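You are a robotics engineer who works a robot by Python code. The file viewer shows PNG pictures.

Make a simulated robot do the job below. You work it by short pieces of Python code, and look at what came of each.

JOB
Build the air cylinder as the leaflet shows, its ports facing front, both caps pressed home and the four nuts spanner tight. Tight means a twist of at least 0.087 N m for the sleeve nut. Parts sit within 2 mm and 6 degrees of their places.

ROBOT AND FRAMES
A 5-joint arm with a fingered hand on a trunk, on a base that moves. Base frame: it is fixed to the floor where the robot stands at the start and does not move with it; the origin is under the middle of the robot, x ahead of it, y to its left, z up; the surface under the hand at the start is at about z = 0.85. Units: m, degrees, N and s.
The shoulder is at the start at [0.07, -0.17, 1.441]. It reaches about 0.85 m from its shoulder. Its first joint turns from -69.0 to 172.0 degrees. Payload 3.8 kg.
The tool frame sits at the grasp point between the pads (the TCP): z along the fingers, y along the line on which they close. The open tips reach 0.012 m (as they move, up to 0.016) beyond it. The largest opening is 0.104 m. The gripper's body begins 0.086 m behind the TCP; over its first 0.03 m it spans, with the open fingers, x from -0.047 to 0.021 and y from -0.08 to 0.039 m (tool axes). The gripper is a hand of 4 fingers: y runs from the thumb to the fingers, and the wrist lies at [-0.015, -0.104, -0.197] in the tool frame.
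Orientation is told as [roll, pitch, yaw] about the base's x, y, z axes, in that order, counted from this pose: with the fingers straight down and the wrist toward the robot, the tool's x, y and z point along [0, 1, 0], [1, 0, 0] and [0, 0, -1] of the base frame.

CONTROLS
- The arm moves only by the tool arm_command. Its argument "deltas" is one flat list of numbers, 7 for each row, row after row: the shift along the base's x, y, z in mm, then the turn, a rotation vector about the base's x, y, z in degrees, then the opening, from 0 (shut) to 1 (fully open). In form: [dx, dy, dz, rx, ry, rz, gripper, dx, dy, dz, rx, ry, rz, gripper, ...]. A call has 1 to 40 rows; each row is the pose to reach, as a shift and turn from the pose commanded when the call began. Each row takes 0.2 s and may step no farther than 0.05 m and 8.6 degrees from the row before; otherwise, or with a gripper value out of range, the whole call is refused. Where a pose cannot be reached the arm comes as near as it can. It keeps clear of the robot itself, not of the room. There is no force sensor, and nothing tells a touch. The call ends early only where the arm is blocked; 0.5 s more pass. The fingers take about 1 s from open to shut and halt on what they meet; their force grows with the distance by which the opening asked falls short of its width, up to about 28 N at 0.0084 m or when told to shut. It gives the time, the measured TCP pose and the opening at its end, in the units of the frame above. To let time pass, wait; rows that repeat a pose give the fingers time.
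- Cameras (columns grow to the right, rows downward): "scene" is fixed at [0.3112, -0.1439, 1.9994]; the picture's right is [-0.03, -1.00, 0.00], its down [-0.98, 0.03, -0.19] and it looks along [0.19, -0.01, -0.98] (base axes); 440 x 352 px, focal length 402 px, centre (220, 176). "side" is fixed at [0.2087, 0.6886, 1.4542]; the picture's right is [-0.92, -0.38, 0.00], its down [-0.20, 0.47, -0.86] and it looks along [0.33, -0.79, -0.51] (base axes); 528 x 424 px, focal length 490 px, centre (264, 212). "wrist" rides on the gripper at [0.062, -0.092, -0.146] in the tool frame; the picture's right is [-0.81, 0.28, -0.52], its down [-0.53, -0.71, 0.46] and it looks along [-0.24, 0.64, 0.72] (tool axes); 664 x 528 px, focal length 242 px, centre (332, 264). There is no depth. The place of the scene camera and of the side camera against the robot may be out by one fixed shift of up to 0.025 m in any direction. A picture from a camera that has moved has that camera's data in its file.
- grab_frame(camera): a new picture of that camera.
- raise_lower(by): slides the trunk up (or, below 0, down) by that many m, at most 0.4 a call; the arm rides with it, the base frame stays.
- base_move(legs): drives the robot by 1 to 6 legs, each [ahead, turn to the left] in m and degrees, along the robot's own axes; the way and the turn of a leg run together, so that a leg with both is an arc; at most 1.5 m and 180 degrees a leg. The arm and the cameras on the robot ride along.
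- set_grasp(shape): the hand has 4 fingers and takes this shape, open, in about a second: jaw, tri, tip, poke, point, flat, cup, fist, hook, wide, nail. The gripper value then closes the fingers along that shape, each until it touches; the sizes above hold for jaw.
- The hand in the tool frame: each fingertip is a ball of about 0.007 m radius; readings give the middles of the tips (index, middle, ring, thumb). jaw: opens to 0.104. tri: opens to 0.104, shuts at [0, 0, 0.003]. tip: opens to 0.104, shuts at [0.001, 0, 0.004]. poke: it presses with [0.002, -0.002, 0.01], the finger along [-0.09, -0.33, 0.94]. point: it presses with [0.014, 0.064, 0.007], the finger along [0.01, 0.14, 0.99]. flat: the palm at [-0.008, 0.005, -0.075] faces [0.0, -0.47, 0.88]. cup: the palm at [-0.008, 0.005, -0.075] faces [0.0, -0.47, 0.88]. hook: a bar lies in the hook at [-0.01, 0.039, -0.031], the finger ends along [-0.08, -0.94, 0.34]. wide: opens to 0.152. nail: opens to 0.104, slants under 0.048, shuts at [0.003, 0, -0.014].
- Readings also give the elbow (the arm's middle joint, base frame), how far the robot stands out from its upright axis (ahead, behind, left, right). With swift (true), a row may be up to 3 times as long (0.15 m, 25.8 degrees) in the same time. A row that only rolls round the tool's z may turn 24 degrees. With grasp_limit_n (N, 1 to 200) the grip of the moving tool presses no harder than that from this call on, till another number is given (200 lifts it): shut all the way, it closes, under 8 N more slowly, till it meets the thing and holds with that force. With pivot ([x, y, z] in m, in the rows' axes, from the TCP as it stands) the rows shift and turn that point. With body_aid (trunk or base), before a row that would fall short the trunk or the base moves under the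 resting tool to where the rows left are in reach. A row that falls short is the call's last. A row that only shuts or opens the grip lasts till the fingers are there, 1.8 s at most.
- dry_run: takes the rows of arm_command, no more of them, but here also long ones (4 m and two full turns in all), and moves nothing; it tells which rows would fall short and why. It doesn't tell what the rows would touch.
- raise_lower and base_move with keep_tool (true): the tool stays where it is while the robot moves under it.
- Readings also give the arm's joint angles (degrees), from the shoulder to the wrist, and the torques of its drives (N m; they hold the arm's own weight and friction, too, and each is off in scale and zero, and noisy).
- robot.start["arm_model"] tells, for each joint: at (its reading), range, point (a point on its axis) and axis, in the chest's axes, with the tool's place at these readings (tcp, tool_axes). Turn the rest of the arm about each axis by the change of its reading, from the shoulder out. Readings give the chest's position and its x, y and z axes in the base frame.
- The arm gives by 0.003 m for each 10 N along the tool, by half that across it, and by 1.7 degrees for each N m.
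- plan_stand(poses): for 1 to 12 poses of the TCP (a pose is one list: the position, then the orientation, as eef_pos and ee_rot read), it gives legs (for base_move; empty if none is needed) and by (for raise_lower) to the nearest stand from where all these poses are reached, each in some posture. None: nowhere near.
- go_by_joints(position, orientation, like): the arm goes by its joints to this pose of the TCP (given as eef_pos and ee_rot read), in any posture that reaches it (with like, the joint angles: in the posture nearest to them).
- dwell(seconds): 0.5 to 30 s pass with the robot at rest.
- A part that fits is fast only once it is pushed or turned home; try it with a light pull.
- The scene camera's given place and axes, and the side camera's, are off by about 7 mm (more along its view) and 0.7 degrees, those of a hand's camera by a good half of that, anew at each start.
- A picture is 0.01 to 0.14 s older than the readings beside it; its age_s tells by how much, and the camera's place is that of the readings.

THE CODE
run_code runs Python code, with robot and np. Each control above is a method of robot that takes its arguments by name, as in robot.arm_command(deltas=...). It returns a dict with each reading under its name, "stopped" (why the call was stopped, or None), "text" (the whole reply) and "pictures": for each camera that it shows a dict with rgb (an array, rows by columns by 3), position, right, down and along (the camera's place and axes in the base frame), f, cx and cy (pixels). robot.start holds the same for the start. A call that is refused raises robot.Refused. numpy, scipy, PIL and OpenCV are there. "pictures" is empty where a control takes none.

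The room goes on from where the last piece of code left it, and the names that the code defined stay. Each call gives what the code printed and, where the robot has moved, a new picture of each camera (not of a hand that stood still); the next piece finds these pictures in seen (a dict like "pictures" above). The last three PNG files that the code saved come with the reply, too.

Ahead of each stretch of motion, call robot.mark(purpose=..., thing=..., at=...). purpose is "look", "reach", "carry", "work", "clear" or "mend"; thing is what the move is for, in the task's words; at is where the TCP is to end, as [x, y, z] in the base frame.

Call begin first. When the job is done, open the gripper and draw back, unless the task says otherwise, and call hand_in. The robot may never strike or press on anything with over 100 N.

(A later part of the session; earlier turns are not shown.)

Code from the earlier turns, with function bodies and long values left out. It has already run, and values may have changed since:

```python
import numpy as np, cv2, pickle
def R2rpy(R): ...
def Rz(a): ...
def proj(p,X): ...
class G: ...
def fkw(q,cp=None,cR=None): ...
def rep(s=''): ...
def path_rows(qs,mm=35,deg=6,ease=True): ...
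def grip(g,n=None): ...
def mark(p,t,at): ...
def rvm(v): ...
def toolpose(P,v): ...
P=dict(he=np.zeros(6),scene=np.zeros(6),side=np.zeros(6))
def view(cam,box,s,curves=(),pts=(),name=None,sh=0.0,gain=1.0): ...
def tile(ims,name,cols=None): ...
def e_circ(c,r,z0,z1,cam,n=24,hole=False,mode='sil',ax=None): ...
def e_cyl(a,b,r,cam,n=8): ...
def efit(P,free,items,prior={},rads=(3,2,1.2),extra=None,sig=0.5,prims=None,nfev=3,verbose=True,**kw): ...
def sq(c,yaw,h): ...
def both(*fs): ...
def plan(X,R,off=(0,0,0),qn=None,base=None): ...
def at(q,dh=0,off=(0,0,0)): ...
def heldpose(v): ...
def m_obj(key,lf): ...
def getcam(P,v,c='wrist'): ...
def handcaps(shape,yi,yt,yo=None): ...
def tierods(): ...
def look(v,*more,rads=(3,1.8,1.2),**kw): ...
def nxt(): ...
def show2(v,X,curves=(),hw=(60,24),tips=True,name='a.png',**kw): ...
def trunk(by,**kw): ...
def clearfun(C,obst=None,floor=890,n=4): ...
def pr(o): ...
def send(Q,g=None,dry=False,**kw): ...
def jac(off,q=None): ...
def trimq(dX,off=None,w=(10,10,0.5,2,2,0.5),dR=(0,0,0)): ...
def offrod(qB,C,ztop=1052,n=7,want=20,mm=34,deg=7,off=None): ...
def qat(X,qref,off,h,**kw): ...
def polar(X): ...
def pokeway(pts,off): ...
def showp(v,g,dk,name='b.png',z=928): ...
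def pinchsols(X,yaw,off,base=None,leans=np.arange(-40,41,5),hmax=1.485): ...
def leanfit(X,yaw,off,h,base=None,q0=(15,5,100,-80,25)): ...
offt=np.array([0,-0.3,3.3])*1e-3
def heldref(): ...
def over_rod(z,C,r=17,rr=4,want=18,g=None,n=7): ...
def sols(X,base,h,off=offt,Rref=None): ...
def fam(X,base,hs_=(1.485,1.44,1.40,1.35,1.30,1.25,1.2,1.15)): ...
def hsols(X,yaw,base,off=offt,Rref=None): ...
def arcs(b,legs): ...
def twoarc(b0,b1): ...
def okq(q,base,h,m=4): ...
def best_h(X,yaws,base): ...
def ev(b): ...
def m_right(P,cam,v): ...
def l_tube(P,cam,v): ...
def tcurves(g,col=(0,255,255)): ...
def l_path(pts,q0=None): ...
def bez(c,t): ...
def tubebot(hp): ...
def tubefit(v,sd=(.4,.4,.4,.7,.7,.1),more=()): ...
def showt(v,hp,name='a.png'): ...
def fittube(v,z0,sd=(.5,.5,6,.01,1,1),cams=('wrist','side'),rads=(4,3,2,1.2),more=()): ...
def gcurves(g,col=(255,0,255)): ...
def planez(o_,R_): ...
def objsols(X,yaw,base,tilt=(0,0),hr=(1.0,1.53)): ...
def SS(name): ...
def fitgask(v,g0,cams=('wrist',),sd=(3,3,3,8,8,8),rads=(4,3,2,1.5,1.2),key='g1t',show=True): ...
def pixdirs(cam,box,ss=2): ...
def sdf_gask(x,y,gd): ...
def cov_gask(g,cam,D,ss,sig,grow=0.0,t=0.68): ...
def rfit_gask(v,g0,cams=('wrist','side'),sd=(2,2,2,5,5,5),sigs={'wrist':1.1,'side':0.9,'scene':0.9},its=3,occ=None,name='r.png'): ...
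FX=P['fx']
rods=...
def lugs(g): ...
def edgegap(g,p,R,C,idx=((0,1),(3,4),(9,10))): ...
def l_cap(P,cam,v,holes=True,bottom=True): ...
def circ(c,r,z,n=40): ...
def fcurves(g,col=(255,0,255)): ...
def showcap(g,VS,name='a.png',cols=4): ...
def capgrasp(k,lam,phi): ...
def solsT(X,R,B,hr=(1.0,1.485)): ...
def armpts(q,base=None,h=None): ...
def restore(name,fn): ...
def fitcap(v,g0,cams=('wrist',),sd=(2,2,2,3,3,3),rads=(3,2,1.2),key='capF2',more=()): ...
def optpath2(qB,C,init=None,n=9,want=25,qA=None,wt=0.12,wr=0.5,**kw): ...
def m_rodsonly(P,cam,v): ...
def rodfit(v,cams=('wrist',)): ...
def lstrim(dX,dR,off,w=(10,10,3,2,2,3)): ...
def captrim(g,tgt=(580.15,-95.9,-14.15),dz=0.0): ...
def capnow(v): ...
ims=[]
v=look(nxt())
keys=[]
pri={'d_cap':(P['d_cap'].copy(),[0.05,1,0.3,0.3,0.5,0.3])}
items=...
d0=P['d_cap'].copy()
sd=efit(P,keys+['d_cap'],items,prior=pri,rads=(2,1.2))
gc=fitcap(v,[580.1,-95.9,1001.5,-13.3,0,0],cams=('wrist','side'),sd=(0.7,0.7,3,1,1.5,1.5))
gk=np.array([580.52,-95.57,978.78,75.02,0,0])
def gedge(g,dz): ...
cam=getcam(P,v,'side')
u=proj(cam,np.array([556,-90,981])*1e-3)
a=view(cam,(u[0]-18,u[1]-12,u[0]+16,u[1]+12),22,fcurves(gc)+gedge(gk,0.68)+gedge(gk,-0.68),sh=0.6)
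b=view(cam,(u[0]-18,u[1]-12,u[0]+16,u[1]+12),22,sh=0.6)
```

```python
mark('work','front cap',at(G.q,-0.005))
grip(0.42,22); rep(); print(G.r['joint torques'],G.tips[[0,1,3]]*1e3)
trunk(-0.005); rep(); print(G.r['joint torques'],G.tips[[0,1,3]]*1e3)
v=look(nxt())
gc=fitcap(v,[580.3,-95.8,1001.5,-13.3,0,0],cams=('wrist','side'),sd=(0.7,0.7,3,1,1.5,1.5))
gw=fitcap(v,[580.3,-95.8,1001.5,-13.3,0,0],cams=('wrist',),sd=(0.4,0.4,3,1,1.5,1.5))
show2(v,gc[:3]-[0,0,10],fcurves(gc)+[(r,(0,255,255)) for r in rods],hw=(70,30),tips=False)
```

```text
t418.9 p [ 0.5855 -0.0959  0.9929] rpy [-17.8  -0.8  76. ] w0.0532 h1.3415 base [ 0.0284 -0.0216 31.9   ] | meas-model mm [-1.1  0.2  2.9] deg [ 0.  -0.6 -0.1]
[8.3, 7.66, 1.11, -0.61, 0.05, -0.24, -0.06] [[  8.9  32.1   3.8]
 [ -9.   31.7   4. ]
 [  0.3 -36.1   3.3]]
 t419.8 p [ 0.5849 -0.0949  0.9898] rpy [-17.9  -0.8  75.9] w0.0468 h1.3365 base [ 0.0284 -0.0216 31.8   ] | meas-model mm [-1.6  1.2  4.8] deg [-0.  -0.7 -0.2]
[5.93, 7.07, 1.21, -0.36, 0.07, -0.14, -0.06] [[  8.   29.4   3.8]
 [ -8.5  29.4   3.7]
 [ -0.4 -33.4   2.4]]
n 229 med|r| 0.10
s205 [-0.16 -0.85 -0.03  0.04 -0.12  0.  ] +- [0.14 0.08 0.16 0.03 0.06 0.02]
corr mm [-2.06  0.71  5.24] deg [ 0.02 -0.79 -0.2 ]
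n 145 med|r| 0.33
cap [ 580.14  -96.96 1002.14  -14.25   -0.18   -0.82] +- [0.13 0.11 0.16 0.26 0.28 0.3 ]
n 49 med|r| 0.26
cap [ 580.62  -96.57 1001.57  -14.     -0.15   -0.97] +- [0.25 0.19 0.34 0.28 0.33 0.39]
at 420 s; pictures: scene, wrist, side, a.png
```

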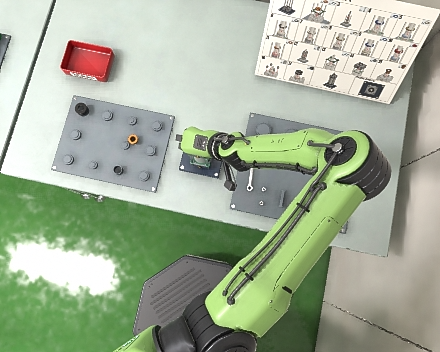

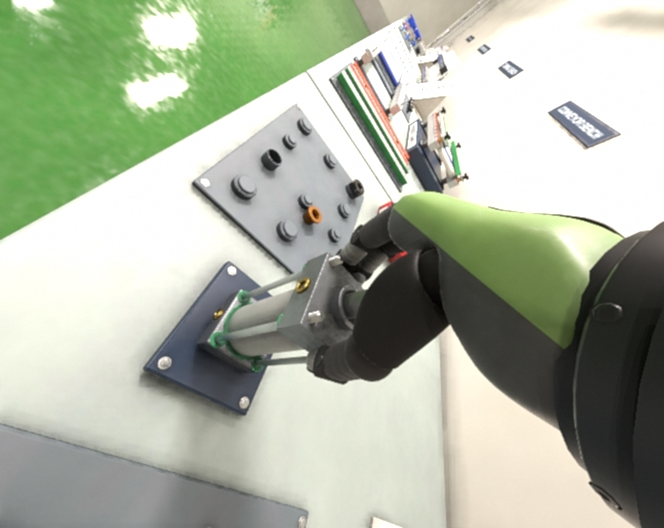

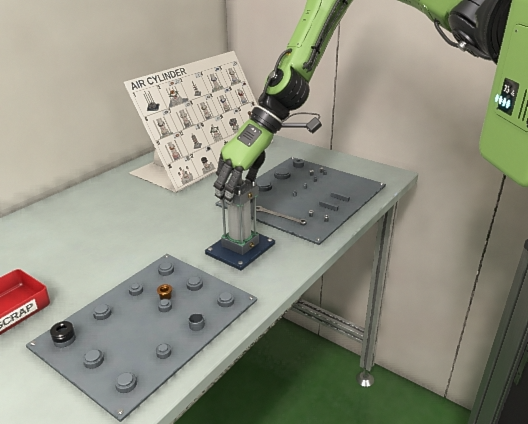

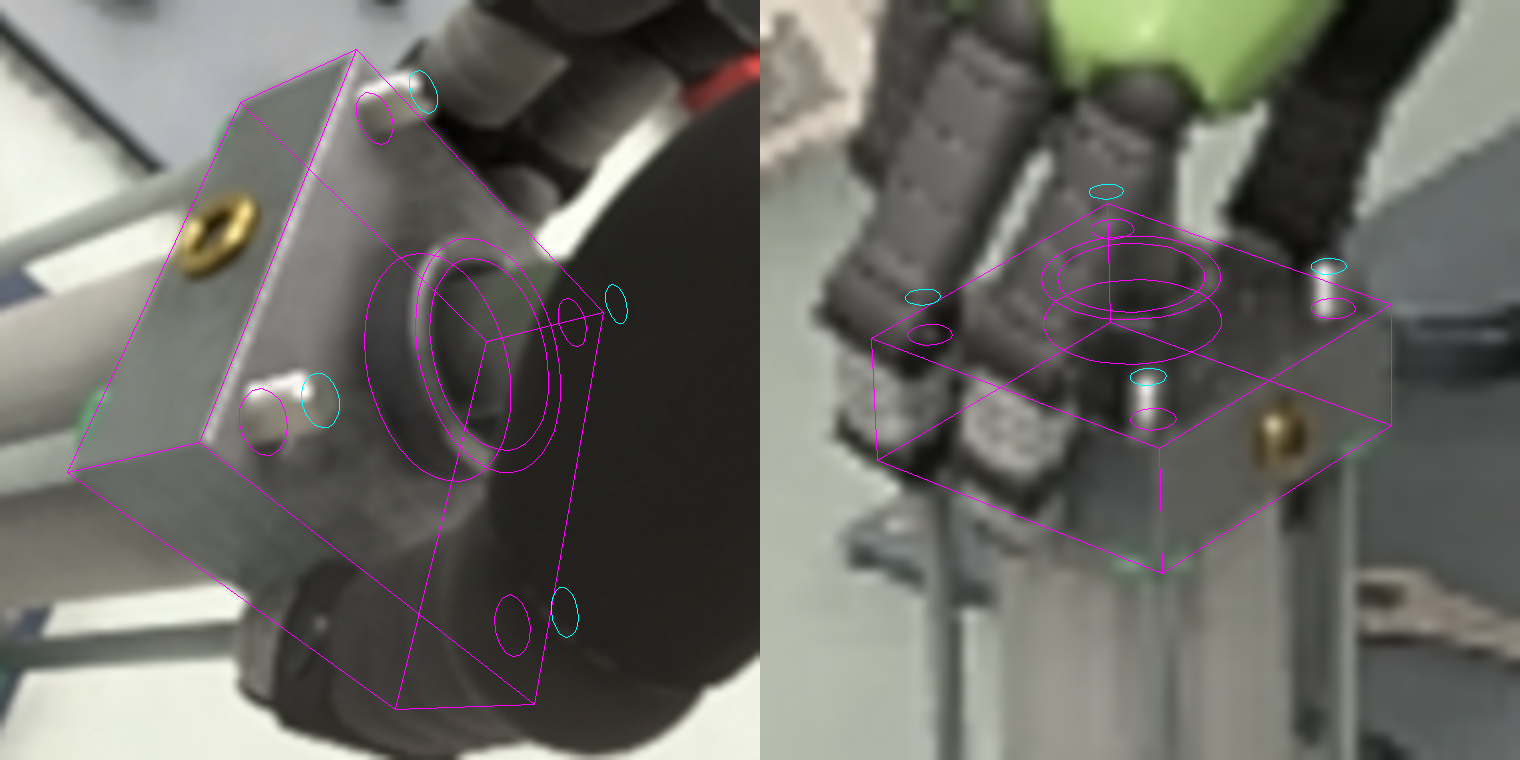

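```python
ims=[]
for k in('s193','s205','s187'):
    cam=getcam(P,k); u=proj(cam,np.array([565,-103,888])*1e-3); ims.append(view(cam,(u[0]-42,u[1]-48,u[0]+42,u[1]+48),6,sh=0.8))
tile(ims,'a.png')
ims=[]
for k in('s193','s205'):
    cam=getcam(P,k,'side'); u=proj(cam,np.array([580,-96,888])*1e-3); ims.append(view(cam,(u[0]-26,u[1]-22,u[0]+26,u[1]+22),14,sh=0.8))
tile(ims,'b.png')
print(P['g2'],P['g1o'],P['boss'],P['fs'],P['tube'],P['t6'],P['d_tube'])
g2=rfit_gask('s193',np.array([580.3,-95.8,888,75.9,0,0]),cams=('wrist','side'),sd=(0.5,0.5,3,1,0.3,0.3),its=3)
g2=rfit_gask('s205',np.array([580.3,-95.8,888,75.9,0,0]),cams=('wrist','side'),sd=(0.5,0.5,3,1,0.3,0.3),its=3)
```

```text
[ 636.7427 -362.3035  870.222   -14.158 ] [ 657.4675 -279.9091  870.339   -14.0908] [580.1047 -95.9599 899.8275   5.1915] [ 18.106  894.6364] [ 615.9559 -444.7739   23.4222   19.8614  957.4228] [ 580.1586  -97.1083 1027.5987  -14.0119   -2.0282   -0.0587] [23.42 19.86 88.3 ]
gasket [580.28 -96.19 886.77  75.72   0.06  -0.06   0.18   0.33] +- [0.2  0.15 0.35 0.25 0.29 0.29 0.08 0.12]
gasket [580.38 -96.25 886.47  75.55  -0.02   0.     0.26   0.35] +- [0.2  0.16 0.39 0.26 0.28 0.28 0.09 0.13]
at 420 s; pictures: a.png, b.png, r.png
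```

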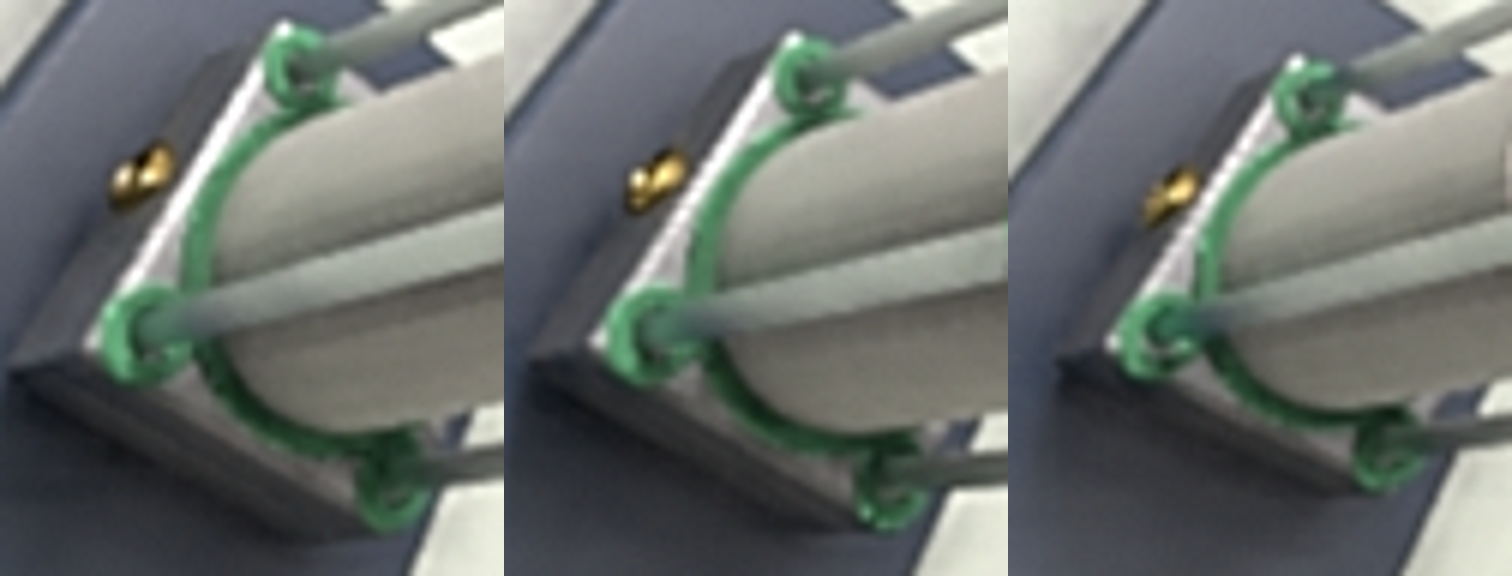

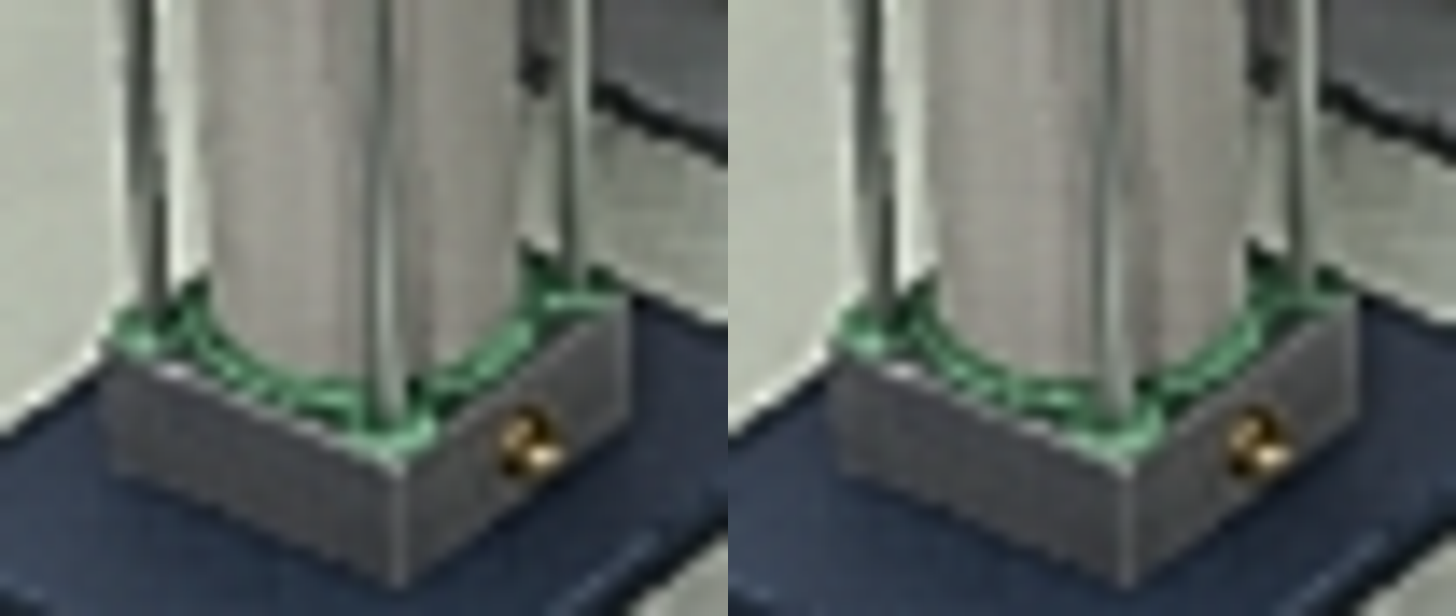

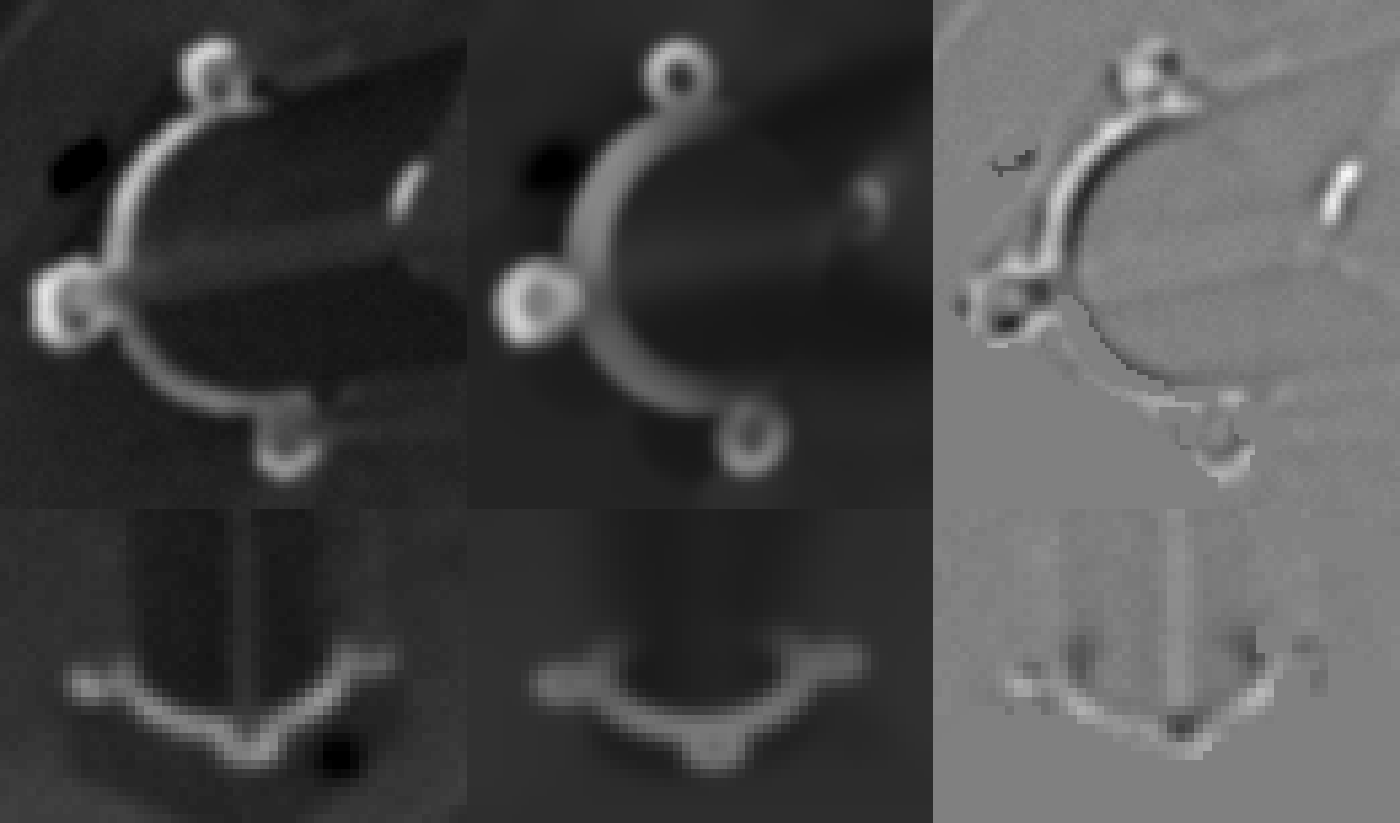

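```python
def m_tb(P,cam,v):
    x,y,z,r=P['tb']; return [(e_circ((x,y),r,z,z,cam,60,mode='near'),'n_noblue' if 0 else None)]
def m_gedge(P,cam,v):
    x,y,z=P['gb']; E=e_circ((x,y),26.7,z-1.35,z,cam,60,mode='bot'); a=(np.degrees(np.arctan2(E[2][:,1],E[2][:,0]))+14.1)%90; return [(E[:3]+(E[3]&(np.abs(a-45)>18),),'green')]
def m_tside(P,cam,v):
    x,y,z,r=P['tb']; return [(e_cyl([x,y,895],[x,y,925],r,cam,8),None)]
prm=lambda P,v:[('c',*e,3.2,880,1009.7) for e in sq(FX,FX[2],22.45)]
for ks in (['s187','s188','s189'],['s191','s192','s193'],['s199','s201','s202'],['s203','s204','s205']):
    P['tb']=np.array([580.3,-95.9,888,23.5]); P['gb']=np.array([580.3,-96.0,887.3])
    s=efit(P,['tb','gb'],[(k,c,both(m_tb,m_gedge,m_tside)) for k in ks for c in('wrist','side')],prior={'tb':(P['tb'].copy(),[1,1,3,0.2]),'gb':(P['gb'].copy(),[0.4,0.4,3])},rads=(2,1.2),prims=prm); print(P['tb'].round(2),s['tb'].round(2),P['gb'].round(2))
```

```text
n 330 med|r| 0.15
[580.13 -96.37 890.15  23.57] [0.09 0.06 0.18 0.06] [580.12 -96.45 887.58]
n 330 med|r| 0.13
[580.03 -96.36 889.99  23.49] [0.09 0.06 0.16 0.05] [580.13 -96.47 887.56]
n 335 med|r| 0.14
[580.17 -96.32 890.15  23.55] [0.09 0.06 0.19 0.06] [580.15 -96.55 887.55]
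n 327 med|r| 0.14
[580.22 -96.22 890.19  23.58] [0.09 0.06 0.17 0.06] [580.16 -96.47 887.55]
at 420 s; pictures: none, as the robot has not moved
```

```python
ims=[]
for k in ['s168','s169','s170','s171','s172','s173','s174','s175','s176','s177']:
    cam=getcam(P,k); p,R=toolpose(P,k); print(k,(p*1e3).round(0),R2rpy(R).round(0)); ims.append(view(cam,(130,170,460,500),300/330).convert('RGB'))
tile(ims,'a.png',cols=5)
ims=[]
for k in ['s170','s171','s172','s173','s174','s175','s176','s177']:
    cam=getcam(P,k,'side'); p,R=toolpose(P,k); u=proj(cam,p-[0,0,0.05]); ims.append(view(cam,(u[0]-30,u[1]-42,u[0]+30,u[1]+42),6.3,sh=0.5))
tile(ims,'b.png',cols=4)
```

```text
s168 [ 618. -445.  950.] [ 0. -0. 26.]
s169 [ 616. -445.  955.] [ 0. -0. 26.]
s170 [ 615. -444. 1036.] [-0. -0. 26.]
s171 [ 581.  -96. 1140.] [ 0. -0. 78.]
s172 [ 582.  -95. 1032.] [ 0. -0. 77.]
s173 [ 580.  -97. 1030.] [ 0. -0. 77.]
s174 [ 581.  -97. 1022.] [ 0.  0. 77.]
s175 [ 580.  -96. 1009.] [ 0.  0. 77.]
s176 [580. -96. 986.] [ 0. -0. 77.]
s177 [580. -97. 994.] [ 0.  0. 77.]
at 420 s; pictures: a.png, b.png
```

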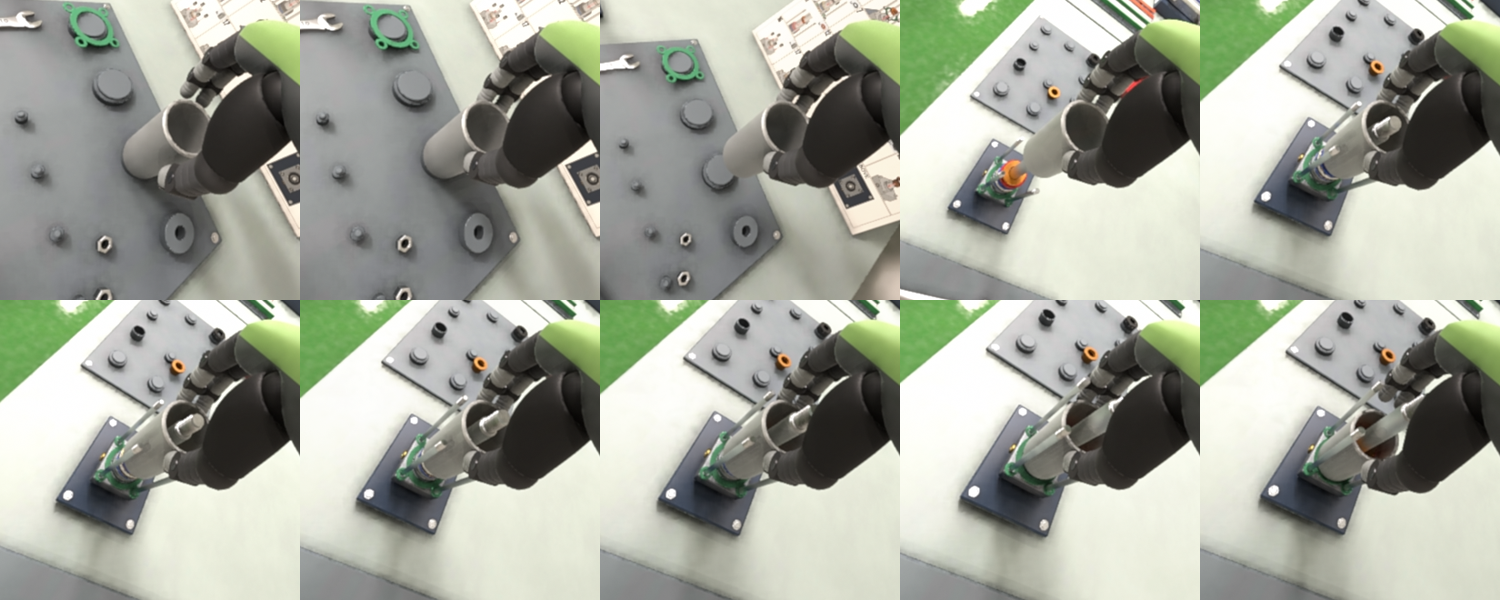

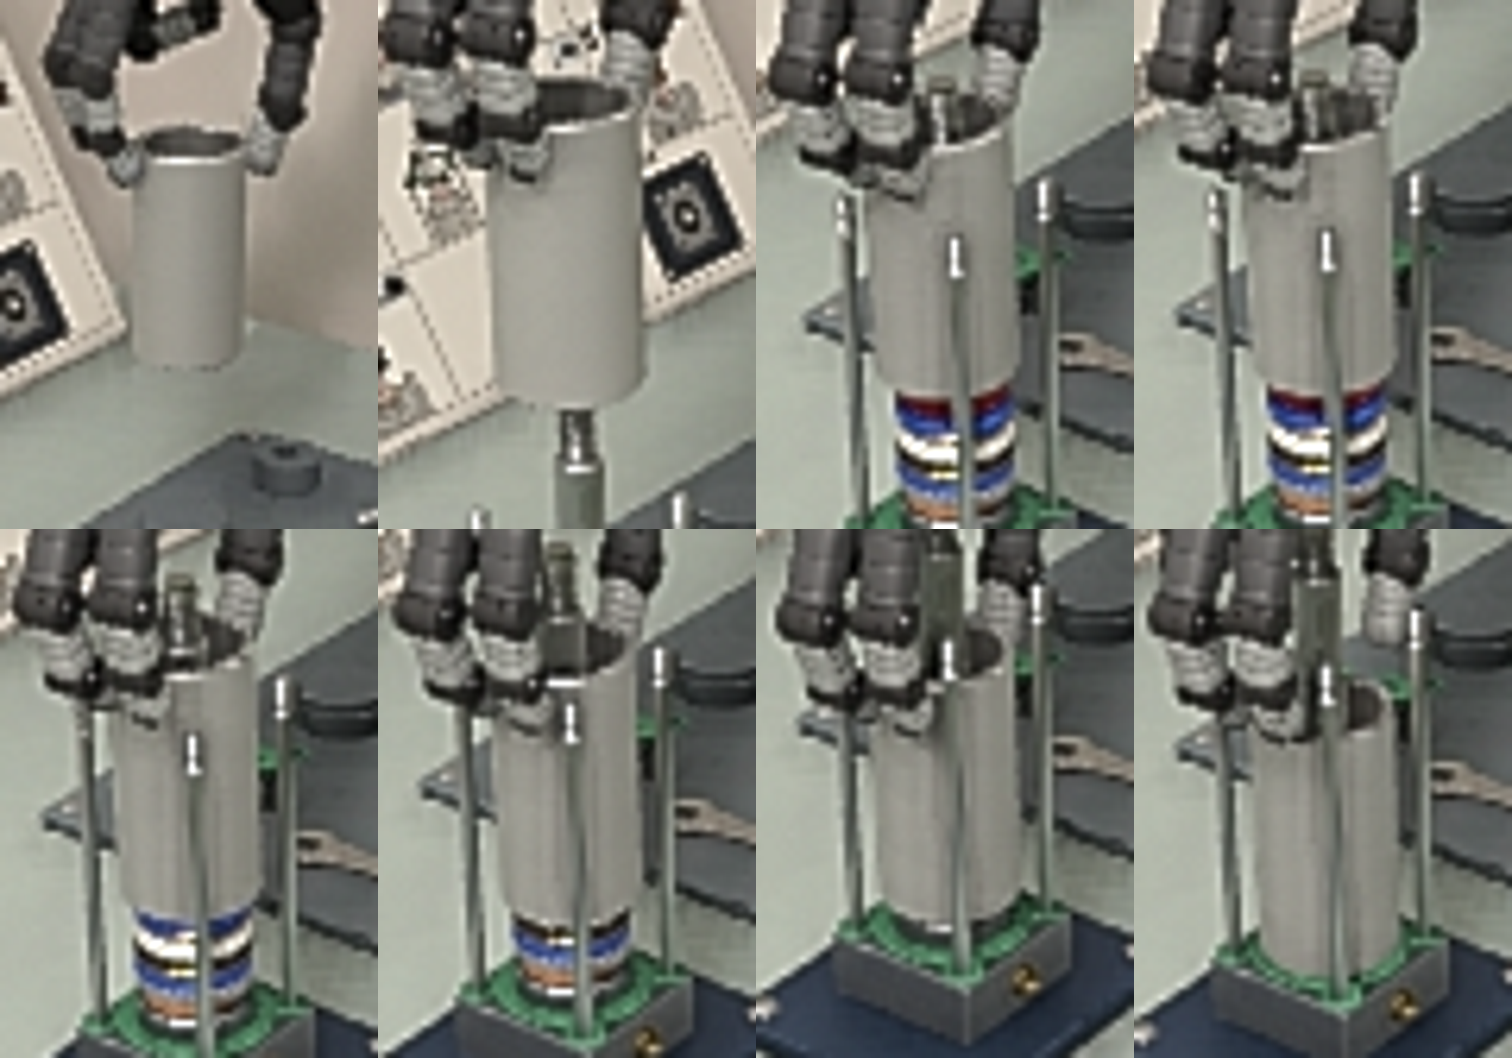

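```python
def tubebot(ks):
    P['tb']=np.array([580.3,-96.2,890.5,23.5]); P['gb']=np.array([580.2,-96.4,887.5])
    s=efit(P,['tb','gb'],[(k,c,both(m_tb,m_gedge,m_tside)) for k in ks for c in('wrist','side')],prior={'tb':(P['tb'].copy(),[1,1,4,0.1]),'gb':(P['gb'].copy(),[0.4,0.4,3])},rads=(2.5,2,1.2),prims=prm); print('tube bottom',P['tb'].round(2),'gasket',P['gb'].round(2))
mark('work','front cap',at(G.q,0.0065))
trunk(0.0065); rep(); print(G.r['joint torques'],G.tips[[0,1,3]]*1e3)
v=look(nxt())
for z in(1002,1005): gc=fitcap(v,[580.3,-96.2,z,-14,0,0],cams=('wrist','side'),sd=(0.7,0.7,3,1,1.5,1.5))
tubebot([v])
ims=[]
for k in('s205',v):
    cam=getcam(P,k,'side'); u=proj(cam,np.array([580,-96,940])*1e-3); ims.append(view(cam,(u[0]-26,u[1]-48,u[0]+26,u[1]+48),11,sh=0.8))
tile(ims,'b.png')
ims=[]
for k in('s205',v): ims.append(view(getcam(P,k),(180,245,380,385),3.8,sh=0.6))
tile(ims,'a.png')
```

```text
t420.6 p [ 0.5848 -0.0945  0.996 ] rpy [-17.8  -0.8  76. ] w0.0471 h1.3430 base [ 0.0285 -0.0216 31.9   ] | meas-model mm [-1.7  1.6  4.5] deg [ 0.  -0.6 -0.1]
[7.15, 7.42, 1.02, -1.2, 0.04, -0.34, -0.09] [[  8.8  28.6   4.1]
 [ -9.5  28.9   3. ]
 [ -0.3 -35.3   2.6]]
n 234 med|r| 0.11
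s206 [-0.07 -0.5  -0.21  0.   -0.12 -0.04] +- [0.14 0.08 0.17 0.03 0.06 0.02]
corr mm [-1.56  1.    4.63] deg [ 0.05 -0.74 -0.16]
n 150 med|r| 0.38
cap [ 580.45  -97.07 1001.61  -14.17    0.12   -1.21] +- [0.13 0.1  0.15 0.24 0.27 0.29]
n 142 med|r| 0.59
cap [ 580.37  -97.24 1002.85  -14.58   -0.25    0.11] +- [0.14 0.13 0.18 0.28 0.35 0.33]
n 111 med|r| 0.13
tube bottom [580.31 -96.36 890.05  23.54] gasket [580.25 -96.63 887.41]
at 421 s; pictures: scene, wrist, side, b.png, a.png
```

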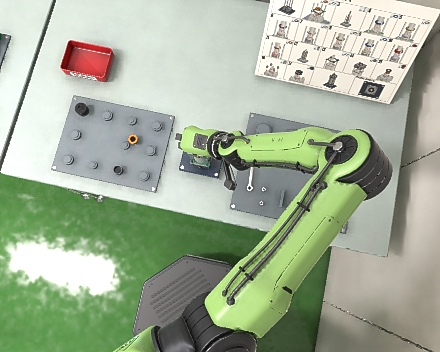

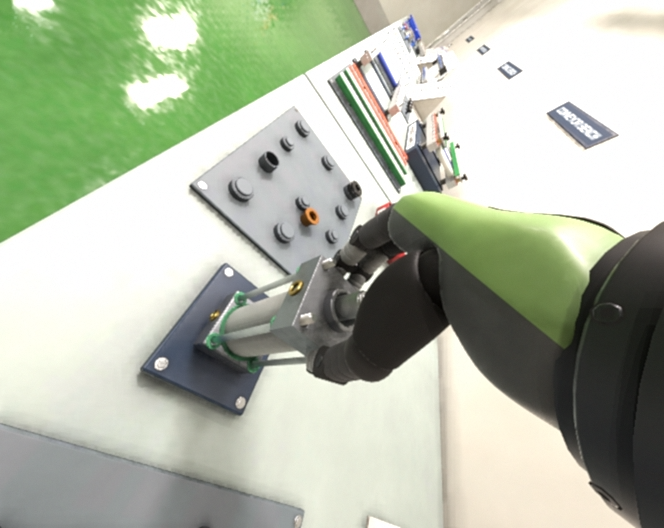

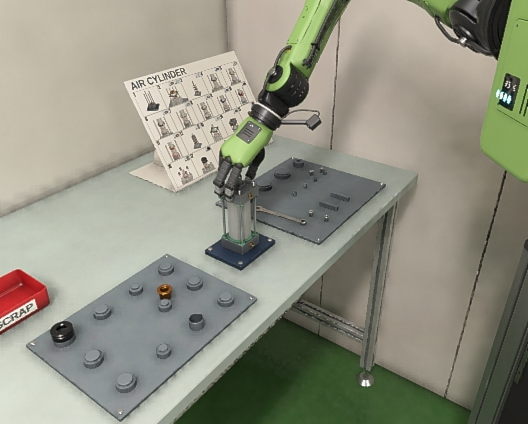

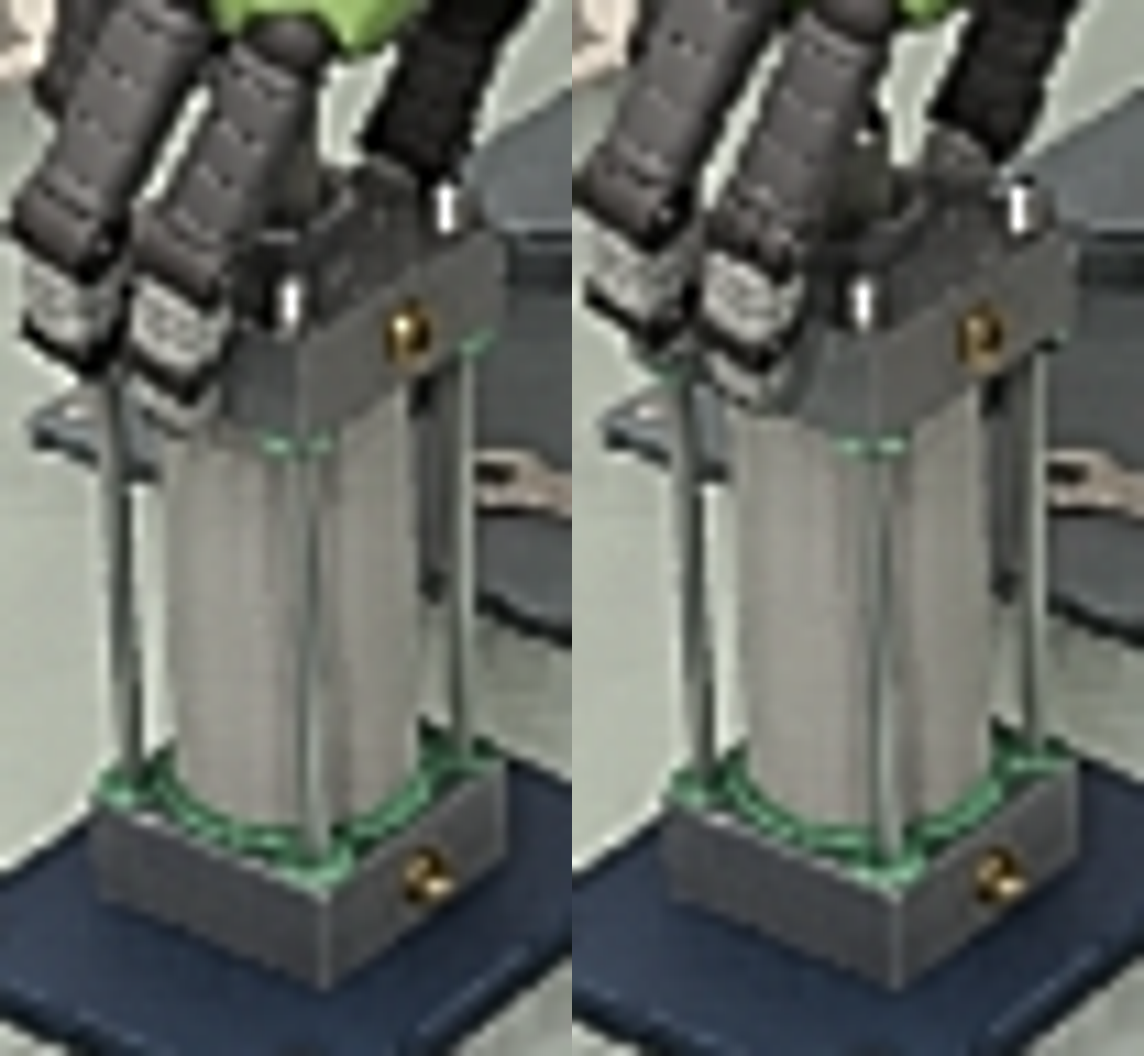

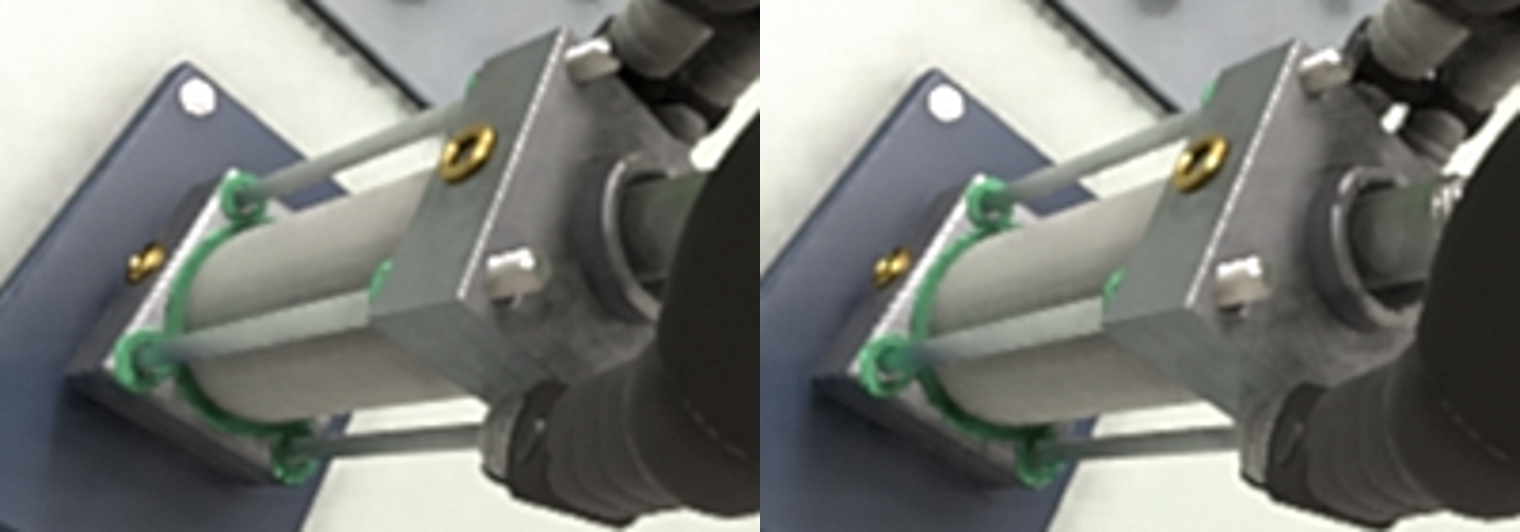

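```python
G.dp=np.array([-1.0,-1.0,2.6])*1e-3; G.dR=rvm(np.array([-0.05,-0.6,-0.15]))
Rpz=Rz(-14.1)@capgrasp(90,0,0); Xz=np.array([580.3,-95.9,1001.8+7+7])
dh,qB=plan(Xz*1e-3,Rpz,off=offt); print(dh,G.hc+dh,qB.round(1),G.q.round(1))
# way: trunk up by dh with fingers open, then arm by small steps holding the tip centre
Cp=handcaps('tri',22.5,-22.5); Cw=handcaps('tri',40,-40)
obst=tierods()+[(580.3,-95.9,14,1010)]
print('after trunk',at(G.q,dh,offt)*1e3)
cfp=clearfun(Cp,obst=obst,floor=1001.8,n=7); cfw=clearfun(Cw,obst=obst,floor=1001.8,n=7)
for t in np.linspace(0,1,7):
    q=G.q+t*(qB-G.q); print((at(q,dh,offt)*1e3).round(1),R2rpy(fkw(q)[1]).round(0),cfp(q,dh).min().round(1),cfw(q,dh).min().round(1))
```

```text
0.01997507294602574 1.3629510269664786 [-48.8 116.1 105.9  12.5  81.1] [-46.2 109.  117.3 -11.3  64.7]
after trunk [ 586.4506  -97.572  1010.9598]
[ 586.5  -97.6 1011. ] [-17.  -1.  76.] -1.0 -0.5
[ 586.   -96.6 1010.3] [-14.  -1.  76.] -0.9 -0.7
[ 585.3  -95.9 1010.1] [-11.  -1.  76.] -0.6 -0.3
[ 584.3  -95.5 1010.6] [-8. -1. 76.] -0.3 0.6
[ 583.1  -95.4 1011.7] [-5. -1. 76.] -0.1 2.1
[ 581.8  -95.5 1013.4] [-2. -0. 76.] 0.8 4.0
[ 580.3  -95.9 1015.8] [ 1.  0. 76.] 2.7 6.3
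at 421 s; pictures: none, as the robot has not moved
```

```python
mark('reach','front cap',(Xz+[0,0,3])*1e-3)
grip(0.64)
trunk(dh+0.0055)
Q=path_rows([qB],mm=30,deg=6); gs=np.interp(np.arange(len(Q)),[0,0.3*len(Q),len(Q)-1],[0.62,0.55,0.30])
send(Q,list(gs)); rep(); print(G.r['joint torques'])
v=look(nxt())
gc=fitcap(v,[580.3,-96.3,1001.7,-14,0,0],cams=('wrist','side'),sd=(0.7,0.7,3,1,1.5,1.5))
p,R=toolpose(P,v); TW=p*1e3+G.tips*1e3@R.T; print(((TW-gc[:3])@Rz(-14.1)).round(1))
show2(v,gc[:3],fcurves(gc),hw=(80,34),tips=True)
```

```text
t424.4 p [ 0.5813 -0.0965  1.0251] rpy [ 0.3  0.1 76.2] w0.0311 h1.3685 base [ 0.0284 -0.0216 31.8   ] | meas-model mm [-0.  -1.9  3.1] deg [-0.1 -0.3  0.2]
[14.36, 7.52, 1.19, -0.81, 0.05, 0.06, -0.02]
n 197 med|r| 0.09
s207 [-0.49  0.2  -0.63  0.02 -0.15 -0.03] +- [0.17 0.13 0.23 0.04 0.06 0.02]
corr mm [-0.79 -0.67  2.07] deg [-0.06 -0.37  0.1 ]
n 184 med|r| 0.23
cap [ 580.48  -96.78 1002.1   -14.08   -0.09   -0.46] +- [0.08 0.08 0.14 0.18 0.26 0.28]
[[ -8.3  23.7  18.1]
 [  8.9  23.9  19.3]
 [ 25.2  -5.6  77.4]
 [  0.1 -17.1  19.6]]
at 424 s; pictures: scene, wrist, side, a.png
```

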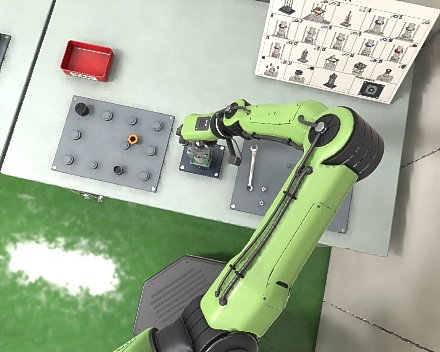

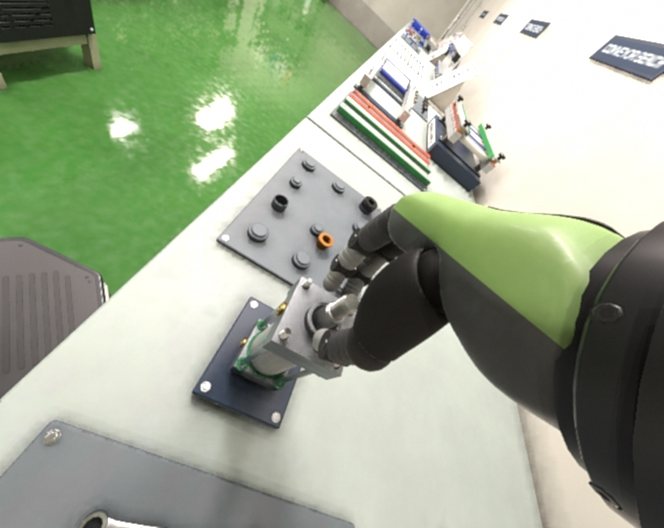

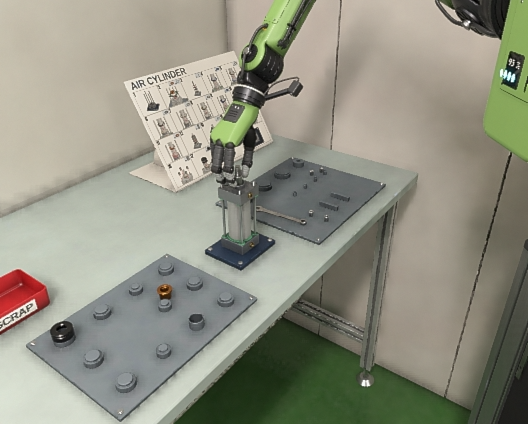

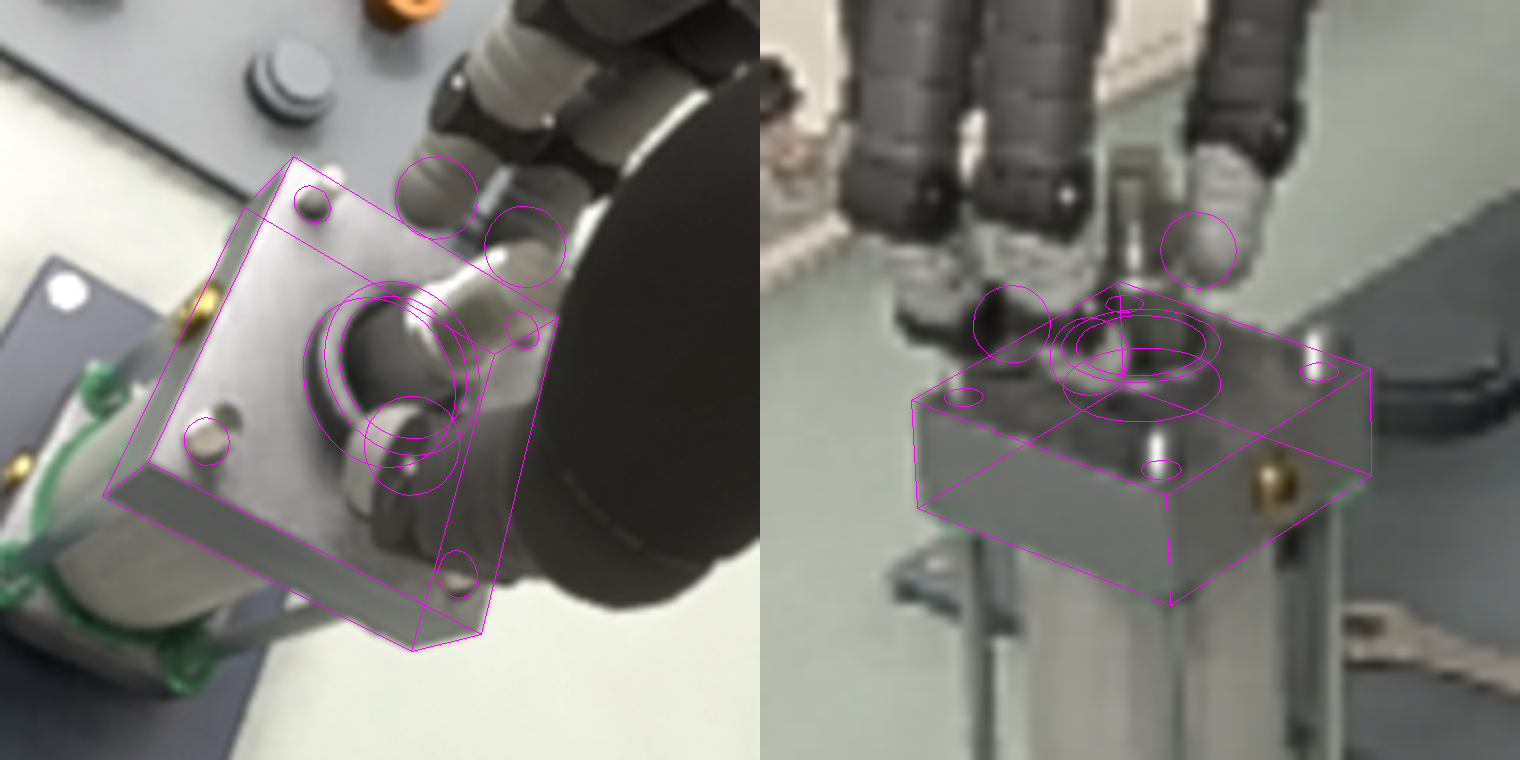

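```python
mark('work','front cap',at(G.q,-0.0205))
trunk(-0.0205); rep(); print(G.r['joint torques'],G.r['stopped'],G.tips*1e3)
v=look(nxt())
gc=fitcap(v,[580.3,-96.3,1001.5,-14,0,0],cams=('wrist','side'),sd=(0.7,0.7,3,1,1.5,1.5))
gc=fitcap(v,[580.3,-96.3,999.5,-14,0,0],cams=('wrist','side'),sd=(0.7,0.7,3,1,1.5,1.5)); tubebot([v])
p,R=toolpose(P,v); TW=p*1e3+G.tips*1e3@R.T; print(((TW-gc[:3])@Rz(-14.1)).round(1))
show2(v,gc[:3],fcurves(gc),hw=(80,34),tips=True)
```

```text
t425.4 p [ 0.5832 -0.0899  1.0127] rpy [ 0.1  0.3 76.2] w0.0339 h1.3480 base [ 0.0284 -0.0216 31.8   ] | meas-model mm [ 1.9  4.7 11.2] deg [-0.3 -0.4  0.2]
[0.75, 4.88, 1.5, -0.68, 0.04, -0.5, -0.33] None [[  9.1  22.5   4.1]
 [ -9.3  22.4   2.6]
 [-24.6  -7.2 -54.8]
 [  0.  -27.5   3.2]]
n 202 med|r| 0.12
s208 [-1.44 -0.59 -0.1   0.07 -0.03  0.01] +- [0.16 0.12 0.21 0.04 0.06 0.03]
Traceback (most recent call last):
  File "code333", line 3, in <module>
    v=look(nxt())
AssertionError: ('bad corr', array([0.0004, 0.0042, 0.0106]))
at 425 s; pictures: scene, wrist, side
```

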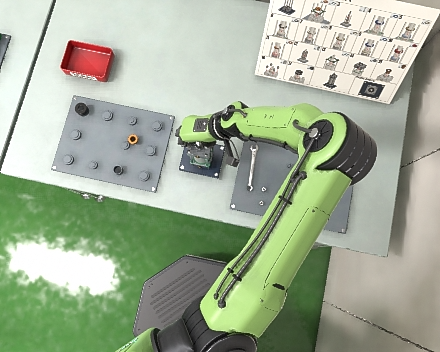

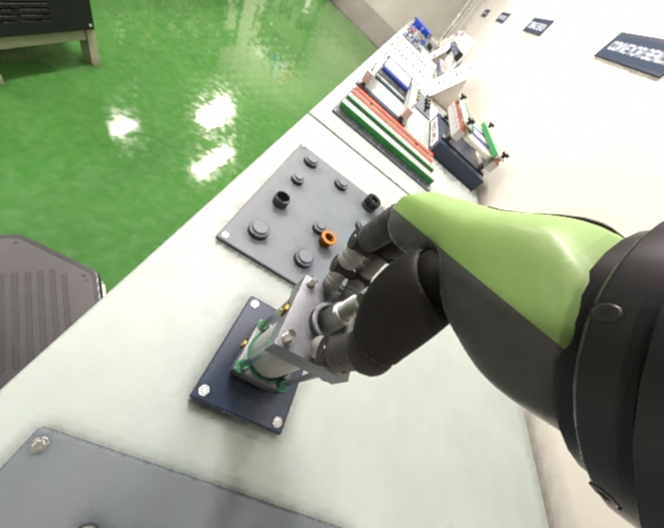

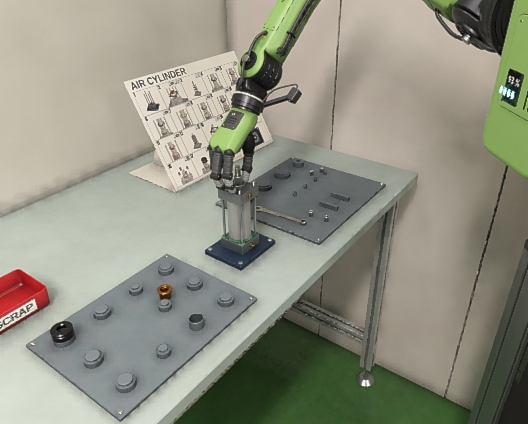

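```python
v='s208'
gc=fitcap(v,[580.3,-96.3,1001.5,-14,0,0],cams=('wrist','side'),sd=(0.7,0.7,3,1,1.5,1.5))
gc=fitcap(v,[580.3,-96.3,999.5,-14,0,0],cams=('wrist','side'),sd=(0.7,0.7,3,1,1.5,1.5)); tubebot([v]); tubebot(['s207'])
p,R=toolpose(P,v); TW=p*1e3+G.tips*1e3@R.T; print(((TW-gc[:3])@Rz(-14.1)).round(1))
show2(v,gc[:3],fcurves(gc),hw=(80,34),tips=True)
ims=[]
for k in('s207',v):
    cam=getcam(P,k,'side'); u=proj(cam,np.array([580,-96,940])*1e-3); ims.append(view(cam,(u[0]-26,u[1]-48,u[0]+26,u[1]+48),11,sh=0.8))
tile(ims,'b.png')
```

```text
n 173 med|r| 0.29
cap [ 580.64  -96.63 1001.45  -14.09    0.71   -0.78] +- [0.08 0.08 0.15 0.18 0.27 0.3 ]
n 176 med|r| 0.30
cap [ 580.71  -96.58 1001.22  -14.17    0.58   -0.59] +- [0.09 0.07 0.15 0.18 0.26 0.29]
n 104 med|r| 0.14
tube bottom [580.38 -96.17 890.42  23.57] gasket [580.23 -96.13 887.77]
n 107 med|r| 0.12
tube bottom [580.4  -96.29 890.42  23.56] gasket [580.15 -96.36 887.77]
[[ -9.8  28.6   6.7]
 [  8.6  28.6   8.2]
 [ 24.1  -0.7  65.6]
 [ -0.4 -21.3   7.7]]
at 425 s; pictures: a.png, b.png
```

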